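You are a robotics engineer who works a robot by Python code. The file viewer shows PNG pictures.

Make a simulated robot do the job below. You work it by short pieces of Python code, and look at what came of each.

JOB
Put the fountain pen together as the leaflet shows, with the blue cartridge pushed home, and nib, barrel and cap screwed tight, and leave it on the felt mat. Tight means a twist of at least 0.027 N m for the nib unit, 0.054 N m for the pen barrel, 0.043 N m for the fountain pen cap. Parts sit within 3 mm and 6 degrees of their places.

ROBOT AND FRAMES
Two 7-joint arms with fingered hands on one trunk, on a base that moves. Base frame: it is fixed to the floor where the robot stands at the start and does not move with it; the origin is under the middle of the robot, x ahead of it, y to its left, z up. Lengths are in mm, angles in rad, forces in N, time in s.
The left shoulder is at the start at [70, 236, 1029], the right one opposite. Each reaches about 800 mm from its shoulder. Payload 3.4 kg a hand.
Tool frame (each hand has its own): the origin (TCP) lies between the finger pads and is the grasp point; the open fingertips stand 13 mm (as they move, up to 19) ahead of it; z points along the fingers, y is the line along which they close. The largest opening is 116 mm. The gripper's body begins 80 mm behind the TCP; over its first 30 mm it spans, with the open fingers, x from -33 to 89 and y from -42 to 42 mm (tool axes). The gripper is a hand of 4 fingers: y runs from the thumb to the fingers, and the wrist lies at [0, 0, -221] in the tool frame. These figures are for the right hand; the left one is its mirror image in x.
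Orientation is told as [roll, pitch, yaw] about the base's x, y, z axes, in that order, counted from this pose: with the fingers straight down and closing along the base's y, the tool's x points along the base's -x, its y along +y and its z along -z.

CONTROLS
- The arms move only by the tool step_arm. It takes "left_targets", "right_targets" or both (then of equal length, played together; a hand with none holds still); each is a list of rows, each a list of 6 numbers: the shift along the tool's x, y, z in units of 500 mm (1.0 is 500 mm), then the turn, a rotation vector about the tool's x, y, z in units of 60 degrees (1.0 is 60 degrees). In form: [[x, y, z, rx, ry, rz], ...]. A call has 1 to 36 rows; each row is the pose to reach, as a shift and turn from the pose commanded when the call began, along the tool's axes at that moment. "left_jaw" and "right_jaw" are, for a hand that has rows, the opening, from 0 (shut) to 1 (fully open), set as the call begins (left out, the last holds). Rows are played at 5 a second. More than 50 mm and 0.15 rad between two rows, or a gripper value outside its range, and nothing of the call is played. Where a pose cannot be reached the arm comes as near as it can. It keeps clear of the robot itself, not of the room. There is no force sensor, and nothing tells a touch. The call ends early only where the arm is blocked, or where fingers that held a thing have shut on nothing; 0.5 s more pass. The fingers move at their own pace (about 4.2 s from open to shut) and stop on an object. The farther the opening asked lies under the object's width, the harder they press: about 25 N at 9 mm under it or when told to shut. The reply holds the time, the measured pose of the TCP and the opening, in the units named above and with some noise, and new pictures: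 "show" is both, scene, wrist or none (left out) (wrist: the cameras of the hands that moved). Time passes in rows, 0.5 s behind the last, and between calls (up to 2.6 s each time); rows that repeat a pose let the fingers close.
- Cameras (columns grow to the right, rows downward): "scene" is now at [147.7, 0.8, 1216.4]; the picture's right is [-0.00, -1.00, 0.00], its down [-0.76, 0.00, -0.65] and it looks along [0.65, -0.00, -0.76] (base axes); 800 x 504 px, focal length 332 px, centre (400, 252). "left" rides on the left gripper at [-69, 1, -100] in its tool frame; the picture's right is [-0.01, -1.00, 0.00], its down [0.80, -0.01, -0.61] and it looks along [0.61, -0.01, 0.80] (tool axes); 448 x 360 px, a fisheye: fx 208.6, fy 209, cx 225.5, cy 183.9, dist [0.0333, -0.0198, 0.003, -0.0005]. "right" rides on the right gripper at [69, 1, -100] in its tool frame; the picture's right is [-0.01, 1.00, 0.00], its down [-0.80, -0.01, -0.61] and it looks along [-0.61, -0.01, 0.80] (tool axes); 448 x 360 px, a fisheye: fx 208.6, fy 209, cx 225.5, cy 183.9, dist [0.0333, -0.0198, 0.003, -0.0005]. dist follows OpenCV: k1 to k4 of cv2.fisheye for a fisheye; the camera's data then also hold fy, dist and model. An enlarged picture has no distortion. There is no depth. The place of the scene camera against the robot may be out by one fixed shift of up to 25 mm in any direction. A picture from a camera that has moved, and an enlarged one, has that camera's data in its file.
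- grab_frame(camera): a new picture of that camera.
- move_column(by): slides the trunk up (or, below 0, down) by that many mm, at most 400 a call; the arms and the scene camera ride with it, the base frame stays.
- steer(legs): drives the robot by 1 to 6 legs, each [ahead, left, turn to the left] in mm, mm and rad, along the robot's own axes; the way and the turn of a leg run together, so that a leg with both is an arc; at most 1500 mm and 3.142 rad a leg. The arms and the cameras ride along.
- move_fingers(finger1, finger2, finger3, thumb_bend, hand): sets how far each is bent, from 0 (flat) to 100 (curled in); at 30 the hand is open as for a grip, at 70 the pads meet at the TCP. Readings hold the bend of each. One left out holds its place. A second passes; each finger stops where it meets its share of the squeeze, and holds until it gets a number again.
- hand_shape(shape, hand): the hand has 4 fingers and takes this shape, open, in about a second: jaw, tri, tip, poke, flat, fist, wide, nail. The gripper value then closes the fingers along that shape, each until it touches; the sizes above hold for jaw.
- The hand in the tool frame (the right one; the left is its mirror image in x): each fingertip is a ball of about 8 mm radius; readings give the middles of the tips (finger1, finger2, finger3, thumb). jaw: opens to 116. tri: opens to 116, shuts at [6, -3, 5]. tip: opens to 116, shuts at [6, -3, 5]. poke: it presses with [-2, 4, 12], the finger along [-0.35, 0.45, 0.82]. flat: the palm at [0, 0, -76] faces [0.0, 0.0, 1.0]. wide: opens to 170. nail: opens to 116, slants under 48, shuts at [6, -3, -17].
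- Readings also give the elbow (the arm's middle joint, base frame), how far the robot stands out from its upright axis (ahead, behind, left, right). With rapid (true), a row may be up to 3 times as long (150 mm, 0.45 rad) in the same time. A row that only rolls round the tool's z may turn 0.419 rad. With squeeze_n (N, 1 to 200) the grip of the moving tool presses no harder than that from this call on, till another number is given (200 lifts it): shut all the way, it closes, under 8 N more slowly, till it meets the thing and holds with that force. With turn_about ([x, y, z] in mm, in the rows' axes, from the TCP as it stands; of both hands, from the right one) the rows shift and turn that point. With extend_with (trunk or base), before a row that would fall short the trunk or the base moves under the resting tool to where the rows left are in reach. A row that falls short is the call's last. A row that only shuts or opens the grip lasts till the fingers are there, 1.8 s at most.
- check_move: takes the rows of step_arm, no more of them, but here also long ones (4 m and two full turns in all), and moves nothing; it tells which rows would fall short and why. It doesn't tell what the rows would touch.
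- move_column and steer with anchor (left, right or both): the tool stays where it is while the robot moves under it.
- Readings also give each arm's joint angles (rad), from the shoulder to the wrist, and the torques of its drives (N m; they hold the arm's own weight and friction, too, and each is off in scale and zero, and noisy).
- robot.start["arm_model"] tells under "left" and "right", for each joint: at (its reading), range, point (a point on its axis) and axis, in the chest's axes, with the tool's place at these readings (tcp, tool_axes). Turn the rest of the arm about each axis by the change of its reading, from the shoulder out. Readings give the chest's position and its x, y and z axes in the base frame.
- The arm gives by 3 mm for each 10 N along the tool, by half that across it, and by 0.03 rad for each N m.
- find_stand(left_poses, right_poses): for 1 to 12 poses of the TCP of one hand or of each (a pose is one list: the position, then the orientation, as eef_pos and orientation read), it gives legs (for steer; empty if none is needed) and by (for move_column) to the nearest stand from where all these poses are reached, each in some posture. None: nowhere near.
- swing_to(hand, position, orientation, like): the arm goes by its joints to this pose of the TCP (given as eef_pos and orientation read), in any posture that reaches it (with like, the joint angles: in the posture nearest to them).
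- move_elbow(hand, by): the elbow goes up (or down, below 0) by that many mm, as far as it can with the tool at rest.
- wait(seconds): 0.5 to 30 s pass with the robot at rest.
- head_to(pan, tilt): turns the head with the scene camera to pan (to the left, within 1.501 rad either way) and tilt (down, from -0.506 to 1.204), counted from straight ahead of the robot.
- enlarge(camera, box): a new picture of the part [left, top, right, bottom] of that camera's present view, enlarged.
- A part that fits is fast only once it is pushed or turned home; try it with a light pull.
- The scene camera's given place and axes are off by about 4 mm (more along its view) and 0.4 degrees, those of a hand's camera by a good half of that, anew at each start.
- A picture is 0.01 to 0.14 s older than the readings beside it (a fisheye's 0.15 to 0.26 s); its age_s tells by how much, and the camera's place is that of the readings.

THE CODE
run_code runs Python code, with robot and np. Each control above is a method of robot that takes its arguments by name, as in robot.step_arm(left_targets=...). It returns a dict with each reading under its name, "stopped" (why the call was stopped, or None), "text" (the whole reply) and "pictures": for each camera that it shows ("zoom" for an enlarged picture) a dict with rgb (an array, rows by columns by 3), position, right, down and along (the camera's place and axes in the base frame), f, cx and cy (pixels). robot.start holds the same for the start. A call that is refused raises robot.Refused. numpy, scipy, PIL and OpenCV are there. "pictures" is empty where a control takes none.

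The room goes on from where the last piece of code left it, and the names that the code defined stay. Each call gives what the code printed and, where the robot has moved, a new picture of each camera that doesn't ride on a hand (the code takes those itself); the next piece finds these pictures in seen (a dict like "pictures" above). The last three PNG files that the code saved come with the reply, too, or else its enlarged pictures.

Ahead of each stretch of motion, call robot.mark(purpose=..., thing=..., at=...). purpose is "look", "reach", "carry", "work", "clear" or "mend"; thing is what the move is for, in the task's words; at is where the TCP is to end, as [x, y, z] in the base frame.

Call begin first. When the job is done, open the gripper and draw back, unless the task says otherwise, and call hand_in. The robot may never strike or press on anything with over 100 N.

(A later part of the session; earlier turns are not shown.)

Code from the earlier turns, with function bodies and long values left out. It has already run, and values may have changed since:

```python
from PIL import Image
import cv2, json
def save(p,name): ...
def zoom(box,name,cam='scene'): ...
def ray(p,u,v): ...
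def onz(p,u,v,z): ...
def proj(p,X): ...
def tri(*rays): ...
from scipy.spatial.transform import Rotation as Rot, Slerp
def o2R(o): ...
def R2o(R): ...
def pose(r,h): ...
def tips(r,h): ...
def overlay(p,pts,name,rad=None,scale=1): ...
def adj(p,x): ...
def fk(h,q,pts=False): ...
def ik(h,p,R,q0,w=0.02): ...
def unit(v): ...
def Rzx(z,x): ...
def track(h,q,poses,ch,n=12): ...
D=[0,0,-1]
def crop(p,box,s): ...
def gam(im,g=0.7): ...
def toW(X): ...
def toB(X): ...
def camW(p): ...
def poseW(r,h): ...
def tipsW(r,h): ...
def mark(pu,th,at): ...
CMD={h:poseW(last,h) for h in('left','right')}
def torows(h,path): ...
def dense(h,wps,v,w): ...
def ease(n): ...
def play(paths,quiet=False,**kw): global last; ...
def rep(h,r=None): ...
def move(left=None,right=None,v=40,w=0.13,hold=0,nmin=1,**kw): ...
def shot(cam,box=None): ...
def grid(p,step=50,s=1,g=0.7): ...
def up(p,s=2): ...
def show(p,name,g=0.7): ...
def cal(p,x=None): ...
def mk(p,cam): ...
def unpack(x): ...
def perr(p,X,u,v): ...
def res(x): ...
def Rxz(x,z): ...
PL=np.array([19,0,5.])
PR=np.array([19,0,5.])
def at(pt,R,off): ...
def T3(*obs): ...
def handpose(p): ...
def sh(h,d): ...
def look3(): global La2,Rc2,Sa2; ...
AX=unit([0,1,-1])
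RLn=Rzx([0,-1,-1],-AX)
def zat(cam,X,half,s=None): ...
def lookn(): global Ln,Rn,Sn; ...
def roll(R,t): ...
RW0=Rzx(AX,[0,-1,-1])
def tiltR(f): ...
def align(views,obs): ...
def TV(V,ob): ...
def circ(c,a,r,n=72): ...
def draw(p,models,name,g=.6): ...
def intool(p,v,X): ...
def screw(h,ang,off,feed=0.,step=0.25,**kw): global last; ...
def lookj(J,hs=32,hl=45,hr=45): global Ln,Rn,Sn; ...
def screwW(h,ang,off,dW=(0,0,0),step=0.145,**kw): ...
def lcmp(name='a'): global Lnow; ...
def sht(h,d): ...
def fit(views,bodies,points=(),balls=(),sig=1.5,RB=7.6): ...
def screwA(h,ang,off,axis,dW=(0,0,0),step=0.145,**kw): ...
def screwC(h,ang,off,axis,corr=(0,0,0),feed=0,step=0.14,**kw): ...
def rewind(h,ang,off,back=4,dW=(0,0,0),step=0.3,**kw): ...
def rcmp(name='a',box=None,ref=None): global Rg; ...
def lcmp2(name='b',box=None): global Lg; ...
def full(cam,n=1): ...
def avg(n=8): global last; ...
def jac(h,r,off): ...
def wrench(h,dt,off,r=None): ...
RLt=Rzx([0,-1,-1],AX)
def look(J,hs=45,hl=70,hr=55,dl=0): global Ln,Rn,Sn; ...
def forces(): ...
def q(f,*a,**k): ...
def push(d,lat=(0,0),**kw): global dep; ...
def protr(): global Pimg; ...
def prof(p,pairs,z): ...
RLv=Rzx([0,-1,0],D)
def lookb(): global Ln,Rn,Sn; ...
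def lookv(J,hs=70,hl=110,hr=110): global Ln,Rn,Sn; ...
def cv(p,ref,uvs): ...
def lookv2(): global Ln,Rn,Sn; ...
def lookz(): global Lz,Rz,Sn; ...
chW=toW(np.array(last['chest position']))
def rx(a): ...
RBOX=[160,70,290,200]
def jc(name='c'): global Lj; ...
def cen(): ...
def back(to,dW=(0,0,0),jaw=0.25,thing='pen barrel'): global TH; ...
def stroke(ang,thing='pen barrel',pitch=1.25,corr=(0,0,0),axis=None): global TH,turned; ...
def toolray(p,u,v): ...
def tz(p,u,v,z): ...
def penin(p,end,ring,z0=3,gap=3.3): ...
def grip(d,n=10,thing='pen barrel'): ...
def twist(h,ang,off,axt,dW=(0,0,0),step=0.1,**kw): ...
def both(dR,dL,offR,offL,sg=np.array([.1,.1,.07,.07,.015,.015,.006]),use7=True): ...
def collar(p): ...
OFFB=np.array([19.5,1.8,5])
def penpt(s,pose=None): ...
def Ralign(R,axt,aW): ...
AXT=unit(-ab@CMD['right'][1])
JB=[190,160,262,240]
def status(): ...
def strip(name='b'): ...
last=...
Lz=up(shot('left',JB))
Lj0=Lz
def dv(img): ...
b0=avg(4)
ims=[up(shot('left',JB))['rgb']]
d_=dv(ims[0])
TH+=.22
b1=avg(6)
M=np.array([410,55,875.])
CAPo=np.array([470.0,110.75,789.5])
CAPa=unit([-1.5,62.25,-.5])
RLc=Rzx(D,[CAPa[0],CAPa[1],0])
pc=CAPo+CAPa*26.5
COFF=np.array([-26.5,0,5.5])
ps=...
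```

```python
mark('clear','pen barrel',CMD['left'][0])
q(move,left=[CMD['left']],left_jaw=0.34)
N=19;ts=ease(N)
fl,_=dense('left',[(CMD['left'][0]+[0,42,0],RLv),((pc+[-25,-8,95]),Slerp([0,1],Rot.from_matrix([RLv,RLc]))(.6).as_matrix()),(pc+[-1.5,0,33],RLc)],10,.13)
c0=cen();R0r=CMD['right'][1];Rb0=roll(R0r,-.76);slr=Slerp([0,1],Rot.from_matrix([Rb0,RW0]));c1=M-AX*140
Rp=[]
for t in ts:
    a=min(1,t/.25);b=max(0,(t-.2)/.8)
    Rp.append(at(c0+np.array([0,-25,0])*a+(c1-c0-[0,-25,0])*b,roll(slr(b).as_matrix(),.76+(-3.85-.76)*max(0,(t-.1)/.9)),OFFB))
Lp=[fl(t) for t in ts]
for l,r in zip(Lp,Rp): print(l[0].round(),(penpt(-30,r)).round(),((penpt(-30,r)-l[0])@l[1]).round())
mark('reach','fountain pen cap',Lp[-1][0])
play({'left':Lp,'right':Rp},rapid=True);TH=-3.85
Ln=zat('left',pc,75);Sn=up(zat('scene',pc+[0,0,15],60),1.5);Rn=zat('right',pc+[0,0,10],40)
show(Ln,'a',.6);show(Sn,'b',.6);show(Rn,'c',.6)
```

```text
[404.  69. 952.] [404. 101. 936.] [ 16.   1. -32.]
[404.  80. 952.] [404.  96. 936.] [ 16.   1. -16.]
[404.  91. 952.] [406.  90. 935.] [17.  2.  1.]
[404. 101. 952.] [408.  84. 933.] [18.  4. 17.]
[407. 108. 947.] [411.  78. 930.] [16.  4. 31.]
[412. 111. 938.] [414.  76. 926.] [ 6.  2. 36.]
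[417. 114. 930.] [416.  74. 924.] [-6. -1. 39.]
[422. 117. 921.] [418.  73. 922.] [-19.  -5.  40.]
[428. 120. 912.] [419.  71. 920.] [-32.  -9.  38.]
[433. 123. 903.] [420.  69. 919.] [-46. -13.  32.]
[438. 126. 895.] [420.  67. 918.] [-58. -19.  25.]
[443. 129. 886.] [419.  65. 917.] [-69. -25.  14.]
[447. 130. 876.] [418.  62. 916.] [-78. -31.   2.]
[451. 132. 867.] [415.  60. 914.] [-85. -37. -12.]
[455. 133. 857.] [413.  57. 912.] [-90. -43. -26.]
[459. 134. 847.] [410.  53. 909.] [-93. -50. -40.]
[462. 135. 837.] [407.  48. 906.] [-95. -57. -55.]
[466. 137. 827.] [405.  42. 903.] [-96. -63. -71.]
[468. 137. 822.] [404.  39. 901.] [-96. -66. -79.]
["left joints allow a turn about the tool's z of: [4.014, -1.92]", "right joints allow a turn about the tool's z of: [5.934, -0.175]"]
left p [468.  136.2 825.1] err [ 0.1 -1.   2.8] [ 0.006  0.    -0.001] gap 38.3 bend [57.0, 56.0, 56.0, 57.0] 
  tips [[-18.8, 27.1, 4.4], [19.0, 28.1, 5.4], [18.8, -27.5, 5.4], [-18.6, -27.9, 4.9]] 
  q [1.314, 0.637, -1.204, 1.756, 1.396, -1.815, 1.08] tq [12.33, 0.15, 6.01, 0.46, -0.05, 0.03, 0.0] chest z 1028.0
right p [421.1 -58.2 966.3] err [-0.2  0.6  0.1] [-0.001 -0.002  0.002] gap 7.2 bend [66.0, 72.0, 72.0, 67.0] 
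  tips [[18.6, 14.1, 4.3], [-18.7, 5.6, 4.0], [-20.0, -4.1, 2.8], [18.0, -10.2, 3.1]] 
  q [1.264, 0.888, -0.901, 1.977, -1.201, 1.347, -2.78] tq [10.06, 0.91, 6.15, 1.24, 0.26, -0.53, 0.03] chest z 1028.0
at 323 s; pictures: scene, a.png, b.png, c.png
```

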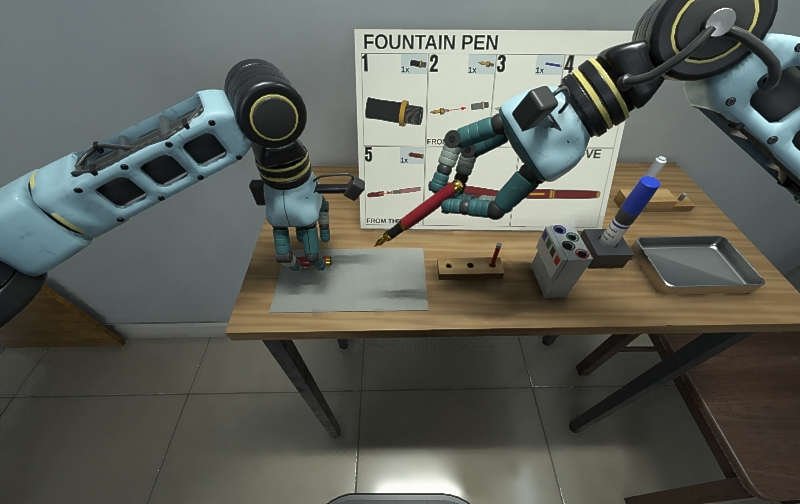

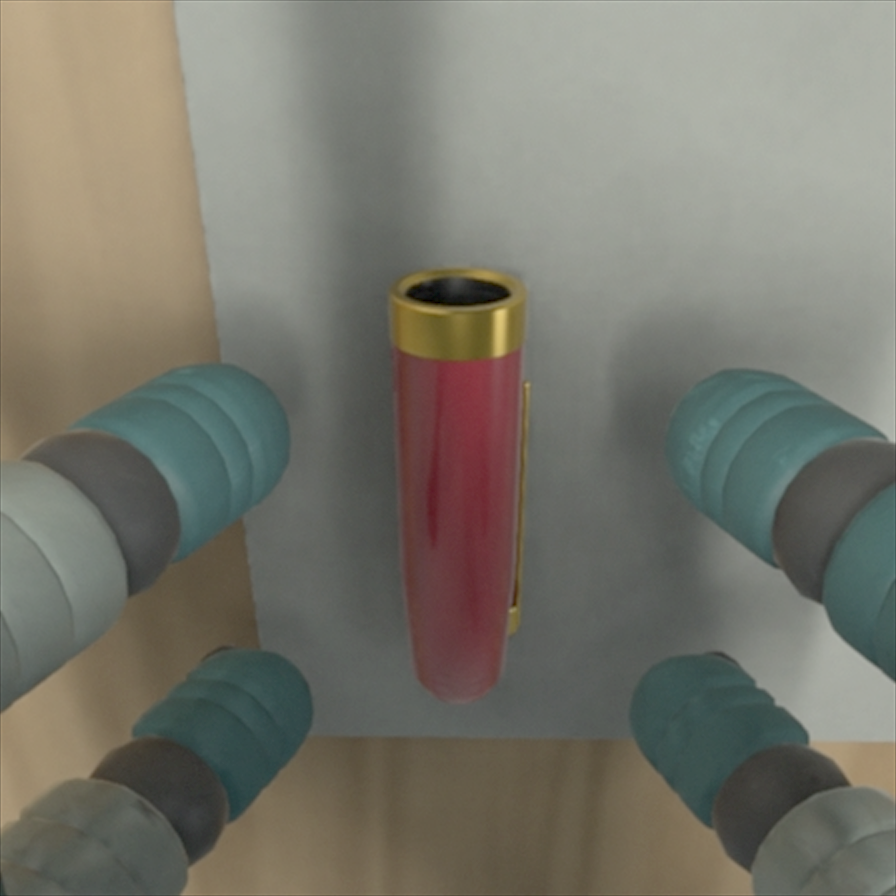

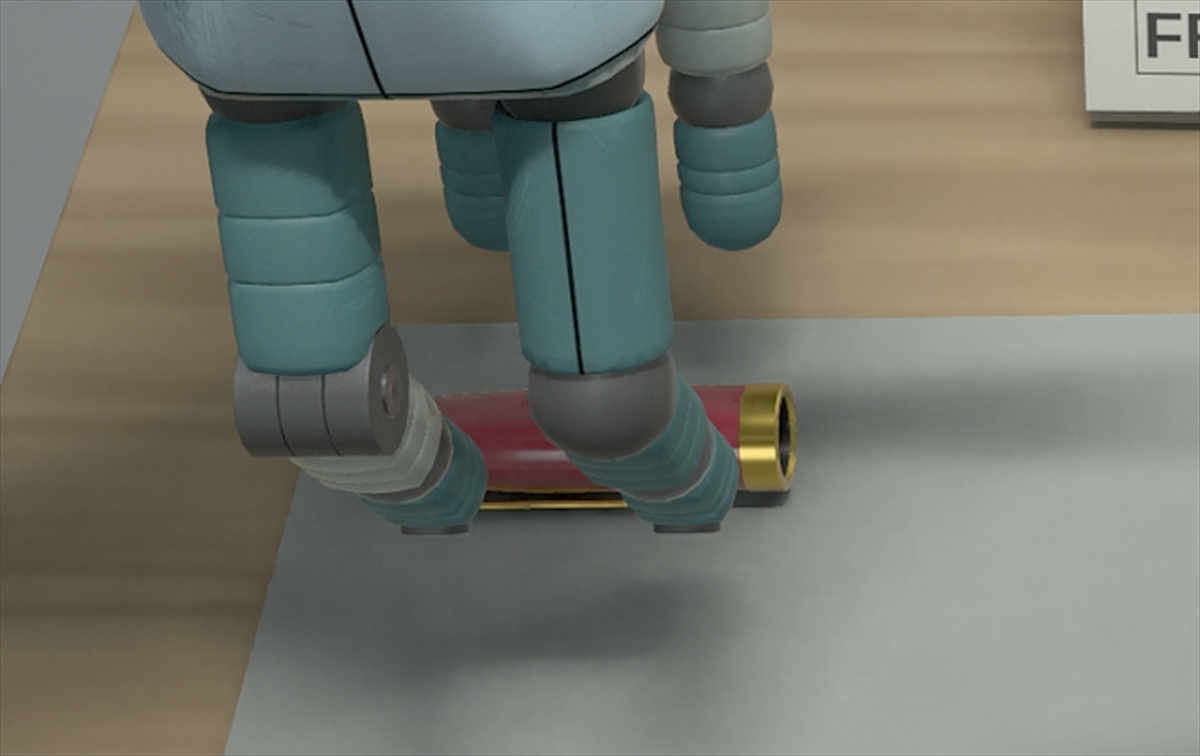

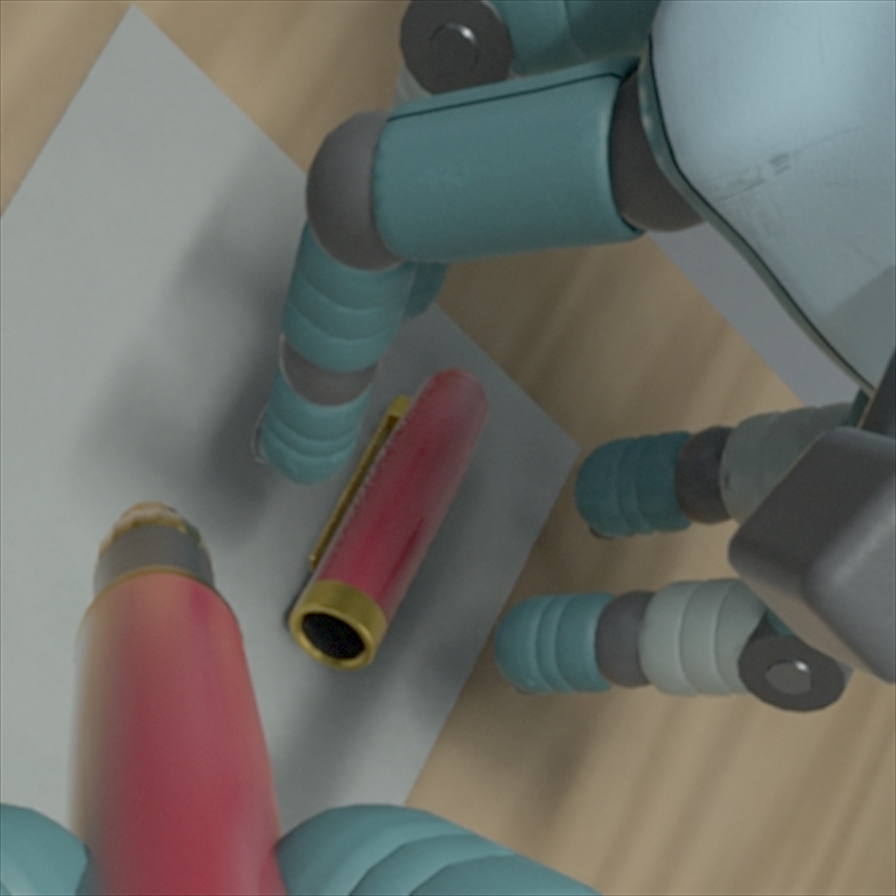

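```python
views=[Ln,Sn,Rn]
cap=(CAPo,CAPa,[(0,0,8.6,[(390,295),(410,275),(458,268),(506,275),(526,295),(500,306),(458,311),(415,306)]),(0,7,8.55,[(400,351),(458,361),(515,351)]),(0,'side',8.1,[(397,480),(519,480)]),(0,'side',7.9,[(403,580),(514,580)]),
 (1,0,8.6,[(779,384),(797,430),(783,491),(777,435)]),(1,7,8.55,[(743,386),(738,430),(747,490)]),(1,'side',7.85,[(500,390)]),
 (2,0,8.6,[(290,622),(300,650),(345,671),(374,655),(355,620),(315,604)]),(2,'side',8,[(380,457),(445,512)])])
pl,Rl=CMD['left']
balls=[(pl+Rl@[-19,27,5],[(0,[(291,440),(280,402),(250,372),(280,480)]),(2,[(494,645),(505,613),(505,678)]),(1,[(735,251),(700,238),(770,235)])]),
 (pl+Rl@[-19,-27,5],[(0,[(665,447),(676,408),(705,378),(676,485)]),(2,[(305,484),(275,473),(335,473)])]),
 (pl+Rl@[19,27,5],[(0,[(314,708),(305,678),(282,655)]),(2,[(575,490),(585,460),(585,520)]),(1,[(470,243),(500,251)])])]
V,Bd,P,Bl=fit(views,[cap],balls=balls,RB=7.9)
(cc,ca),=Bd;print(cc,ca)
print('mouth in tool',intool(Ln,V[0],cc),'axis',ca@handpose(Ln)[1],'balls',[intool(Ln,V[0],b).round(1) for b in Bl])
print(handpose(Ln)[0])
CAPP=[(0,8.6),(0,6.7),(7,8.55),(24,8.1),(41,7.9),(51,7.35),(62.3,4)]
draw(V[0],[(cc,ca,CAPP)],'a');draw(V[2],[(cc,ca,CAPP)],'b')
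```

```text
rms mm 0.288 max 1.01 at 9 cam shifts [ 0.6  0.2  0.4  0.5  0.3 -0.  -1.5 -0.6 -0.4]
[469.896 110.683 789.341] [-0.023  1.     0.017]
mouth in tool [-25.969   1.947  33.029] axis [ 1.    -0.001 -0.01 ] balls [array([-19. ,  27. ,   4.2]), array([-18.3, -28.6,   6.1]), array([18.1, 27.6,  4.5])]
[466.748 136.138 822.133]
at 323 s; pictures: a.png, b.png
```

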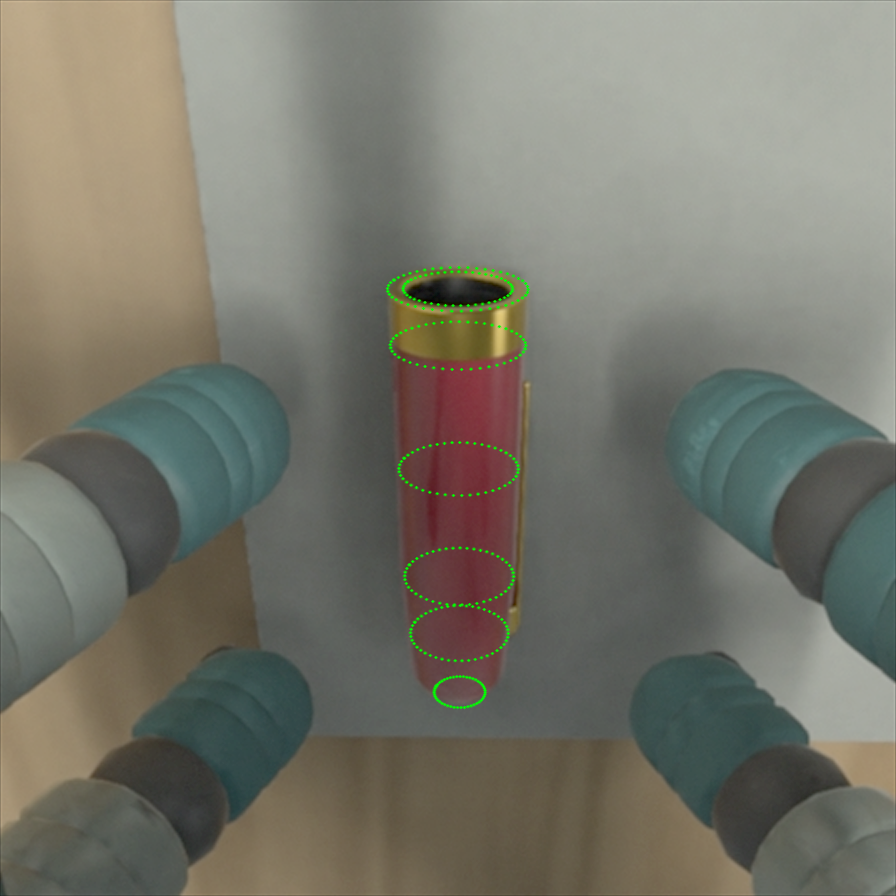

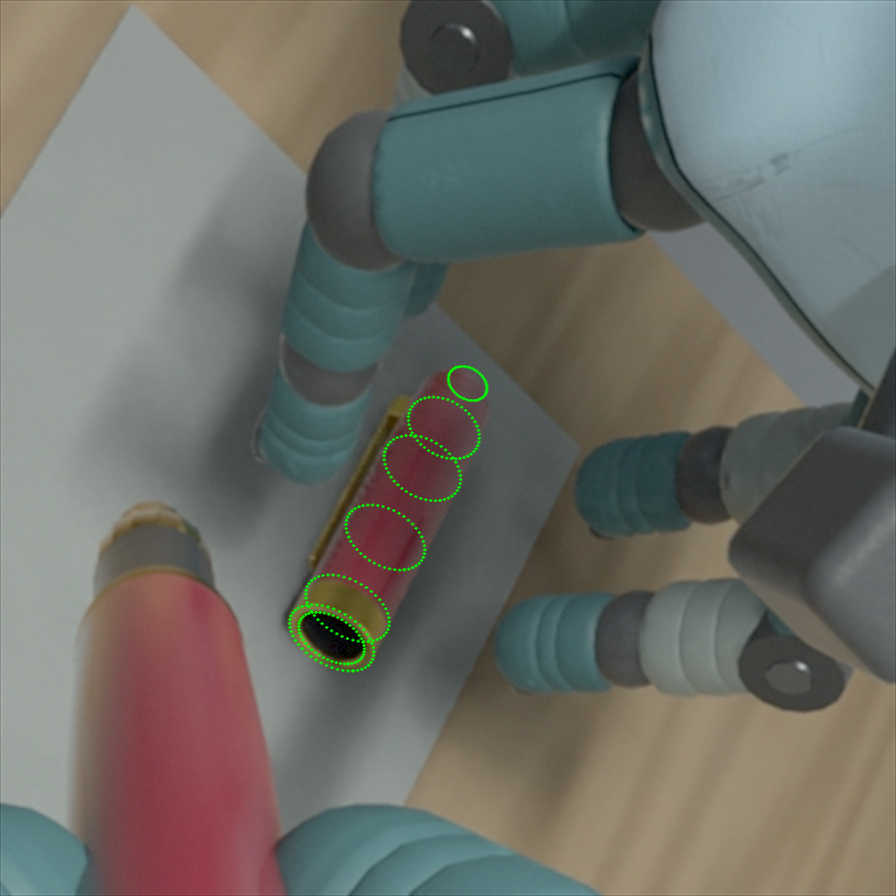

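```python
tg=(np.array([CMD['left'][0][0]+1.7,CMD['left'][0][1]+.5,795.0]),RLc);mark('reach','fountain pen cap',tg[0])
b_=np.array(last['left_joint torques'])
move(left=[tg],v=7,left_jaw=0.25,hold=1)
print(wrench('left',np.array(last['left_joint torques'])-b_,[0,0,5])[0])
CB=[150,70,300,220]
Ln=up(shot('left',CB));Sn=up(zat('scene',pc+[0,0,10],50),1.5);Rn=zat('right',pc,30)
show(Ln,'a',.6);show(Sn,'b',.6);show(Rn,'c',.6)
```

```text
["left joints allow a turn about the tool's z of: [4.014, -1.92]"]
left p [469.3 137.3 797.1] err [-0.2 -0.5  2.1] [ 0.003 -0.003 -0.001] gap 28.5 bend [60.0, 60.0, 60.0, 60.0] 
  tips [[-18.9, 21.9, 3.5], [18.8, 22.9, 5.2], [18.7, -22.1, 4.4], [-19.1, -22.4, 5.2]] 
  q [1.267, 0.642, -1.229, 1.751, 1.351, -1.765, 1.065] tq [12.06, 0.57, 6.01, 0.94, -0.03, 0.11, 0.03] chest z 1028.0
[-0.339 -0.224  0.194 -0.055 -0.002 -0.028]
at 325 s; pictures: scene, a.png, b.png, c.png
```

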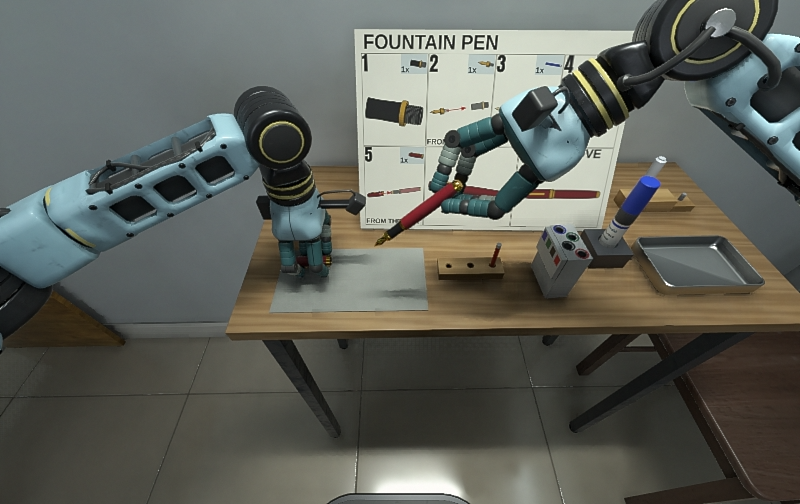

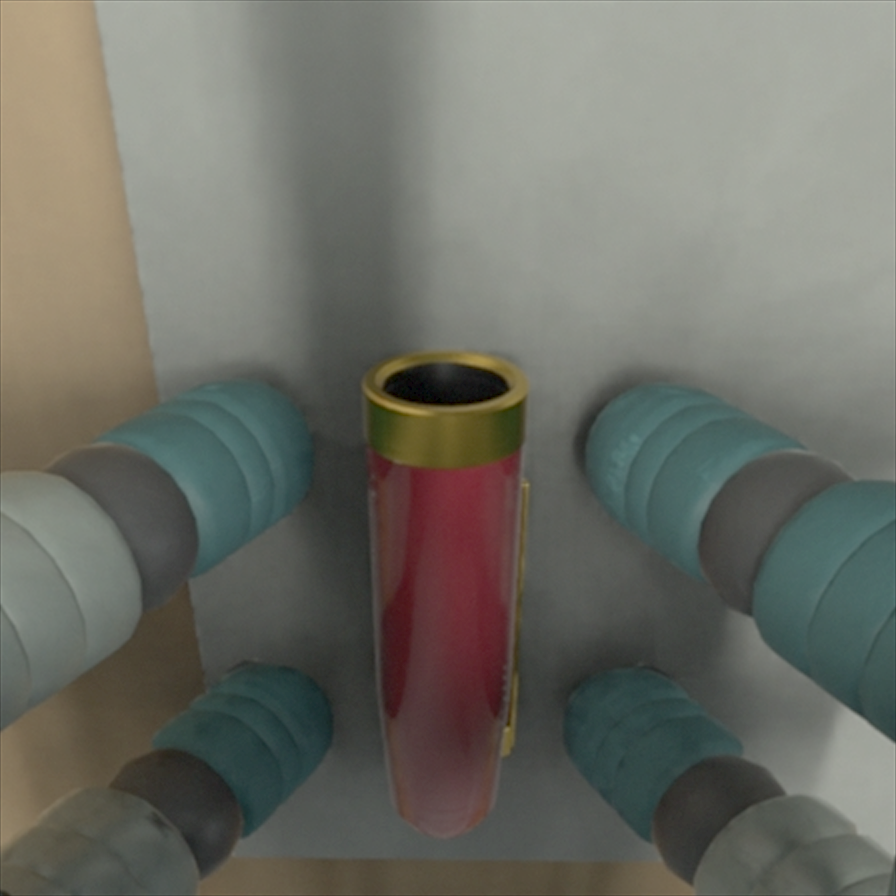

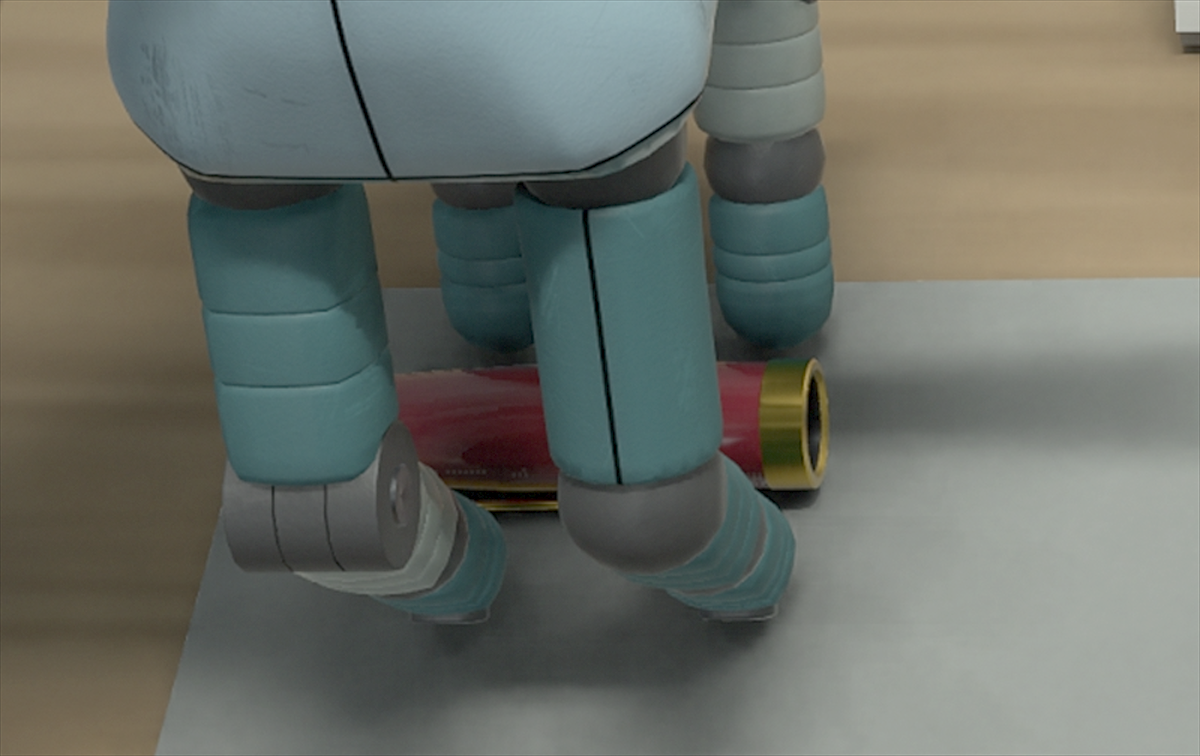

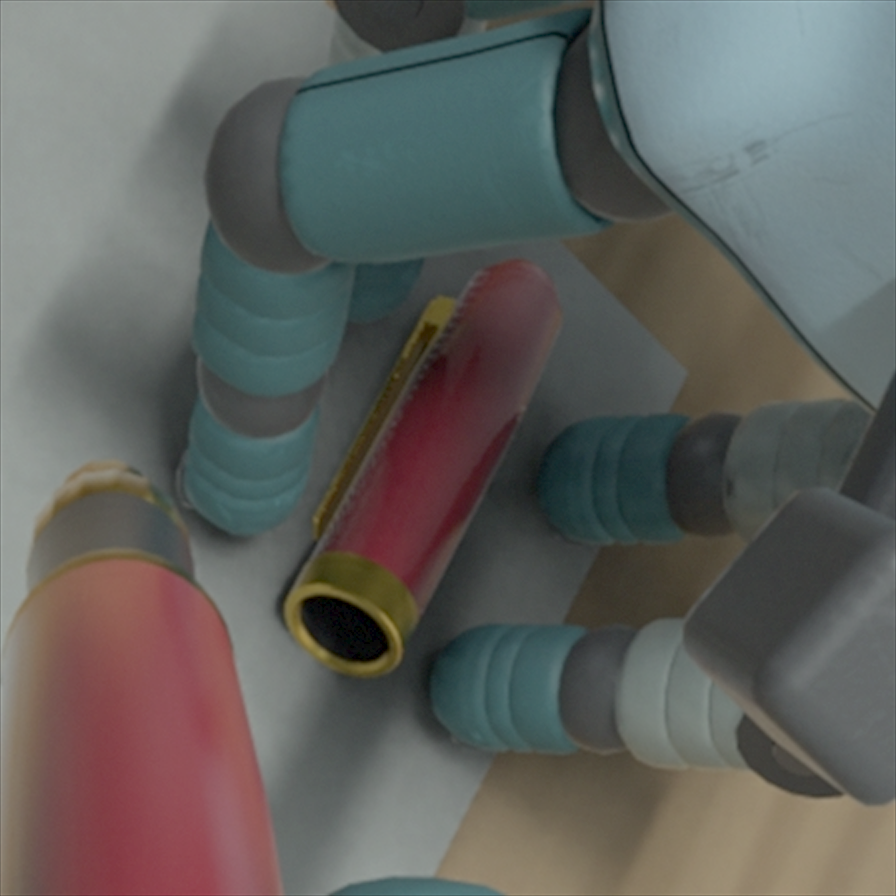

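```python
views=[Ln,Sn,Rn]
cap=(CAPo,CAPa,[(0,0.4,8.35,[(362,385),(385,361),(445,351),(505,361),(529,385)]),(0,6,8.35,[(375,455),(445,468),(517,455)]),(0,'side',8.05,[(373,580),(518,580)]),
 (1,0.4,8.35,[(808,358),(830,415),(812,489)]),(1,'side',7.85,[(500,367)]),(1,'side',8.1,[(740,362)]),
 (2,0.4,8.35,[(284,612),(298,650),(365,679),(402,655)]),(2,'side',8,[(470,517),(410,375)])])
pl,Rl=CMD['left']
balls=[(pl+Rl@[-19,22,5],[(0,[(314,455),(304,415),(275,387),(303,498)]),(2,[(431,688),(445,652),(448,730)]),(1,[(778,347),(735,331),(820,328)])]),
 (pl+Rl@[-19,-22,5],[(0,[(586,458),(596,420),(625,392),(597,500)]),(2,[(243,536),(205,520),(287,520)]),(1,[(795,548),(785,520)])]),
 (pl+Rl@[19,22,5],[(0,[(333,722),(324,692),(300,670)]),(2,[(540,485),(552,448),(555,525)]),(1,[(505,351),(463,336)])]),
 (pl+Rl@[19,-22,5],[(0,[(565,725),(574,695),(598,674)]),(2,[(360,321),(400,305),(420,272)]),(1,[(507,550),(495,520)])])]
V,Bd,P,Bl=fit(views,[cap],balls=balls,RB=7.9)
(cc,ca),=Bd;print(cc,ca,Bl)
print('mouth in tool',intool(Ln,V[0],cc),'axis',ca@handpose(Ln)[1],'balls',[intool(Ln,V[0],b).round(1) for b in Bl])
```

```text
rms mm 0.159 max 0.64 at 11 cam shifts [-3.3 -0.7  2.9  1.6 -0.8 -0.1  0.3  2.8 -2.3]
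[467.361 108.401 794.603] [-0.025  1.    -0.004] [[488.496 116.321 797.178]
 [444.742 115.871 796.225]
 [487.946 152.93  796.816]
 [443.672 152.383 796.134]]
mouth in tool [-28.021   0.305   3.171] axis [ 1.    -0.003  0.009] balls [array([-20.6,  21.6,   0.7]), array([-20. , -22.1,   1.5]), array([16. , 21.9,  1.2]), array([ 16.5, -22.4,   1.8])]
at 325 s; pictures: none, as the robot has not moved
```

```python
tg=sh('left',[.3,0,-1.0]);mark('reach','fountain pen cap',tg[0])
b_=np.array(last['left_joint torques'])
q(move,left=[tg]);print(wrench('left',np.array(last['left_joint torques'])-b_,[0,0,5])[0])
Lc0=up(shot('left',CB))
move(left=[CMD['left']],left_jaw=0,squeeze_n=10)
print(wrench('left',np.array(last['left_joint torques'])-b_,[0,0,5])[0])
Ln=up(shot('left',CB));Rn=zat('right',pc,30)
Image.fromarray(gam(np.hstack([Lc0['rgb'],Ln['rgb']]),.55)).save('a.png');show(Rn,'b',.6)
```

```text
[-0.015  0.544  1.709  0.023  0.002  0.028]
["left joints allow a turn about the tool's z of: [4.014, -1.92]"]
left p [470.2 136.4 795.8] err [ 0.3 -1.4  1.8] [ 0.003 -0.003 -0.001] gap 13.2 bend [66.0, 66.0, 67.0, 66.0] 
  tips [[-17.9, 15.1, 3.7], [19.1, 14.1, 5.2], [19.3, -12.7, 4.5], [-19.0, -12.5, 3.8]] 
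  q [1.265, 0.641, -1.23, 1.745, 1.347, -1.763, 1.063] tq [11.41, 0.88, 5.4, 0.82, 0.11, -0.01, 0.03] chest z 1028.0
[ 0.219 -0.67   1.411  0.025 -0.003 -0.   ]
at 327 s; pictures: scene, a.png, b.png
```

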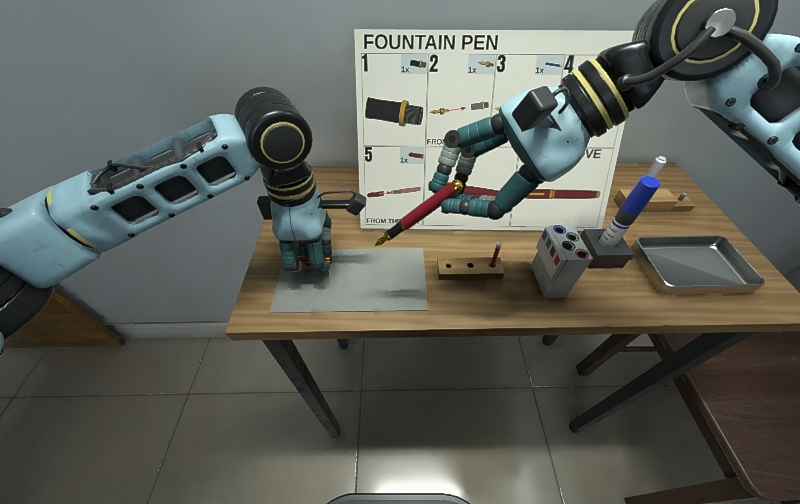

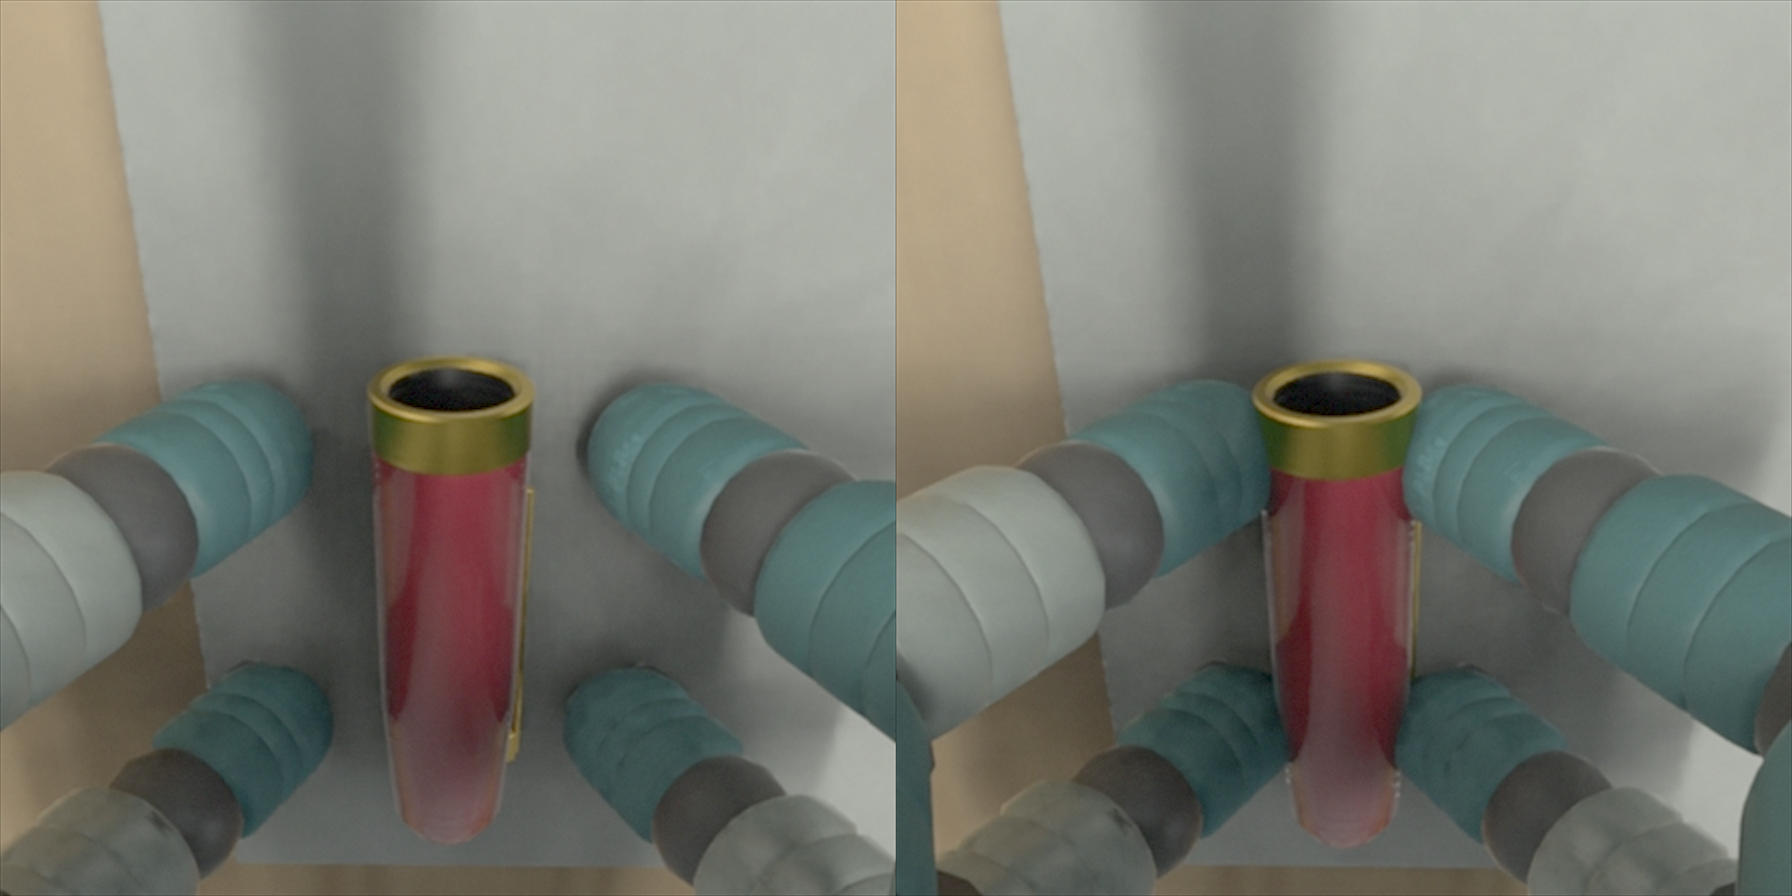

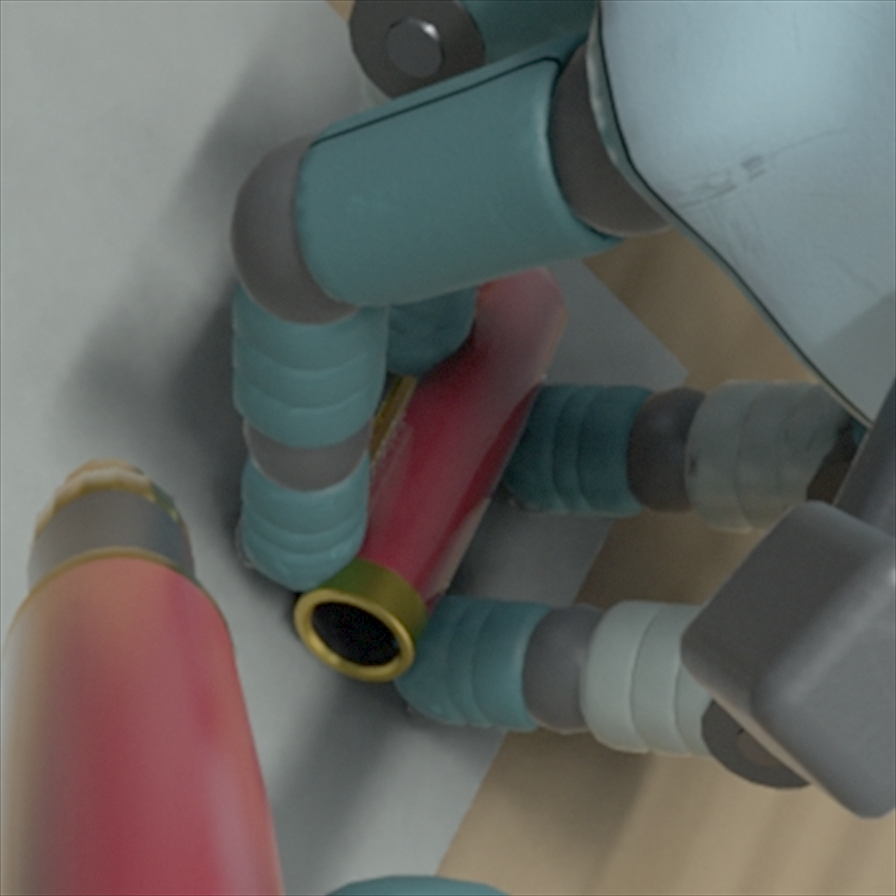

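```python
Lc0=Ln
COFF=np.array([-26.7,1.0,5.3])
tg=at(M,RLt,COFF);mark('carry','fountain pen cap',tg[0])
p0,R0_=CMD['left']
play({'left':[(p0+[0,0,z],R0_) for z in (.3,.7,1.2,2,3.2,5)]},squeeze_n=200,left_jaw=0)
Ln=up(shot('left',CB));Rn=zat('right',pc,30)
Image.fromarray(gam(np.hstack([Lc0['rgb'],Ln['rgb']]),.55)).save('a.png');show(Rn,'b',.6)
```

```text
["left joints allow a turn about the tool's z of: [4.014, -1.92]"]
left p [469.2 137.3 800.4] err [-0.6 -0.4  1.4] [ 0.003 -0.003 -0.001] gap 14.0 bend [66.0, 67.0, 67.0, 66.0] 
  tips [[-19.0, 14.3, 3.9], [18.9, 13.1, 4.1], [19.3, -12.7, 4.5], [-18.6, -11.8, 3.0]] 
  q [1.272, 0.641, -1.223, 1.749, 1.356, -1.772, 1.065] tq [12.34, 0.14, 5.81, 0.86, -0.03, 0.08, 0.02] chest z 1028.0
at 329 s; pictures: scene, a.png, b.png
```

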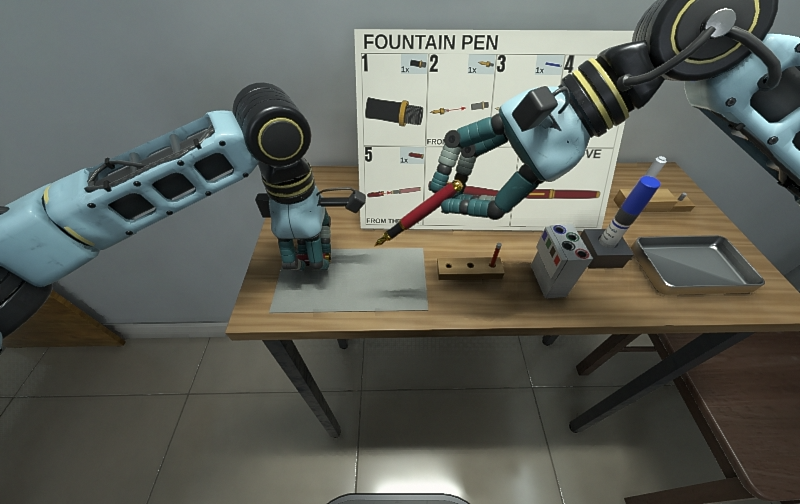

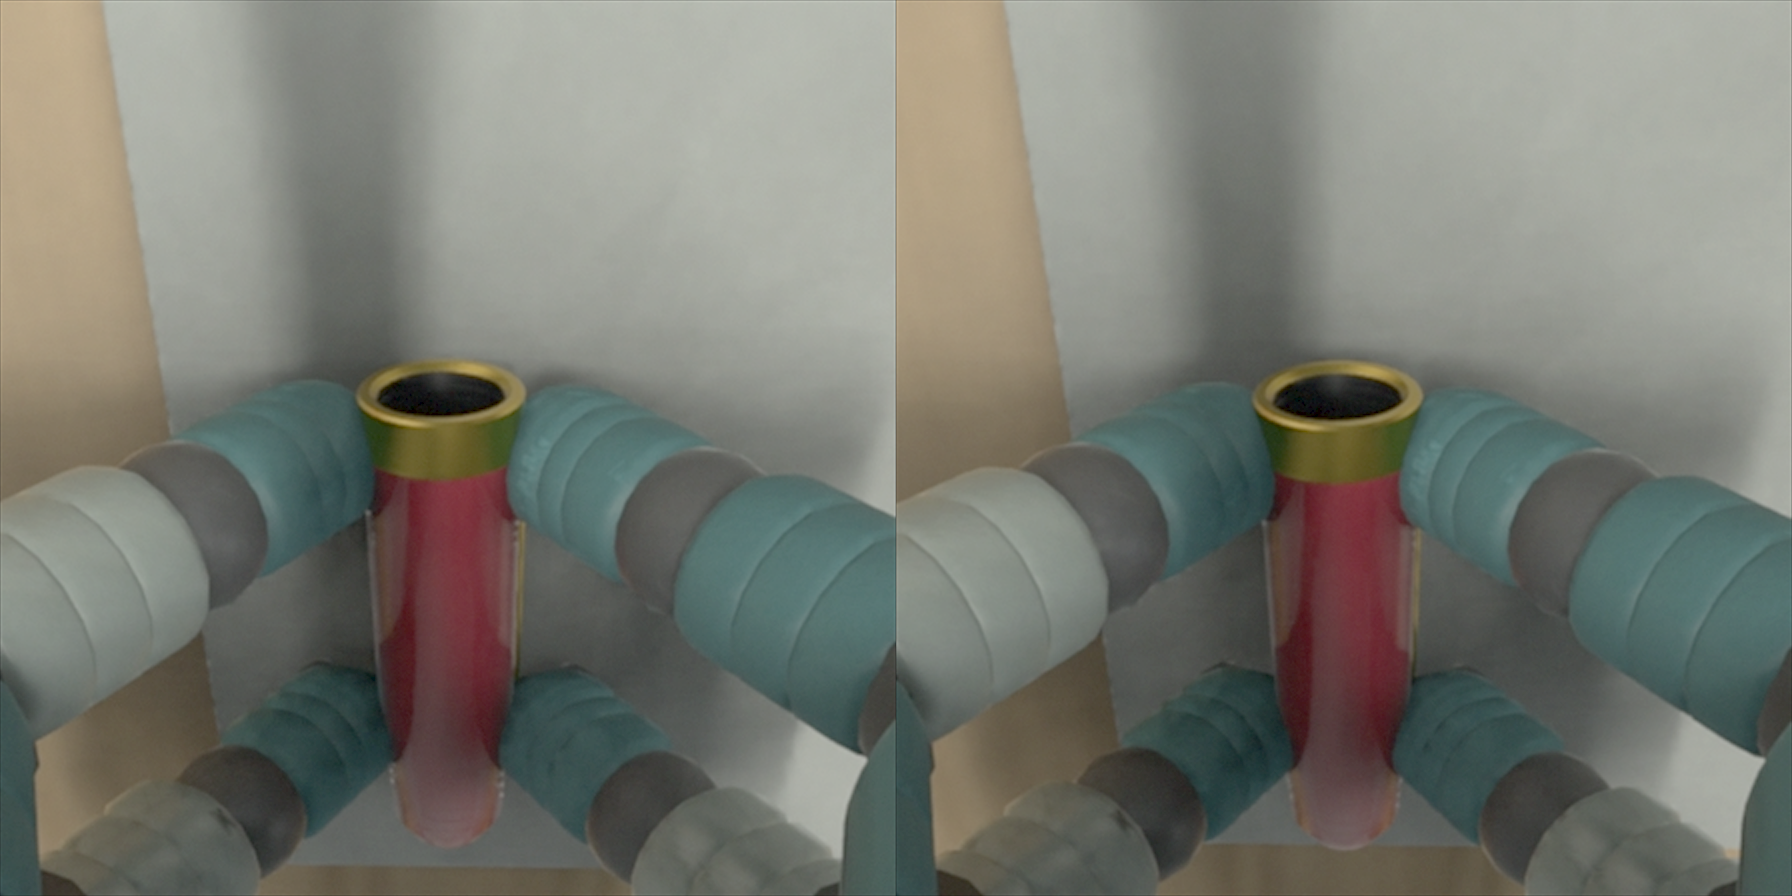

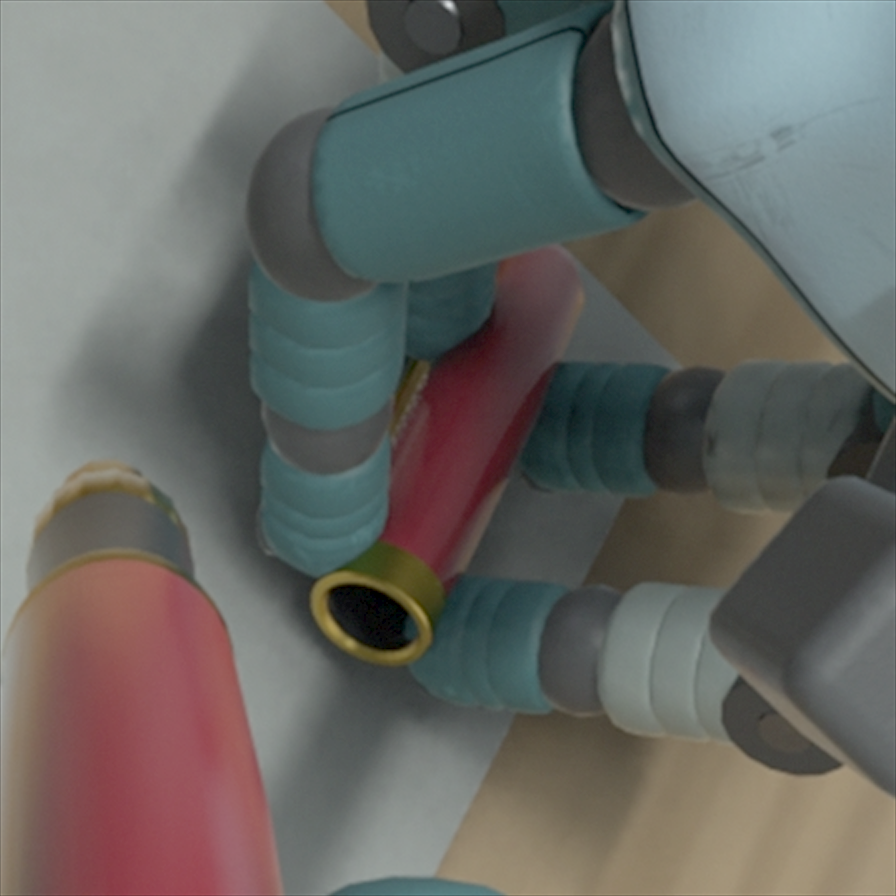

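```python
Lc0=Ln
p0,R0_=CMD['left'];tg=at(M,RLt,COFF);mark('carry','fountain pen cap',tg[0])
sl=Slerp([0,1],Rot.from_matrix([R0_,RLt]))
move(left=[(p0+[-8,-3,22],sl(.15).as_matrix()),at(M+AX*14+[6,0,0],sl(.85).as_matrix(),COFF),tg],v=14,w=.1,squeeze_n=11,left_jaw=0)
def lookc(d=25,hr=50,hl=75,hs=75):
    global Rn,Sn,Ln
    Rn=zat('right',M-AX*d*2,hr);Sn=up(zat('scene',M-AX*d,hs),1.5);Ln=zat('left',M-AX*d,hl)
    show(Rn,'a',.6);show(Sn,'b',.6);show(Ln,'c',.6)
lookc(25,70,115,95)
```

```text
["left joints allow a turn about the tool's z of: [3.84, -2.094]"]
left p [409.8  77.9 862.8] err [0.8 0.3 2.9] [ 0.004  0.001 -0.004] gap 13.1 bend [66.0, 67.0, 66.0, 66.0] 
  tips [[-19.0, 14.3, 3.9], [18.9, 13.1, 4.1], [19.3, -12.7, 4.5], [-19.2, -13.5, 4.3]] 
  q [0.923, 0.981, -0.864, 2.079, 1.794, -1.22, 0.918] tq [8.76, 2.22, 5.76, 0.82, 0.42, 0.58, -0.01] chest z 1029.8
at 332 s; pictures: scene, a.png, b.png, c.png
```

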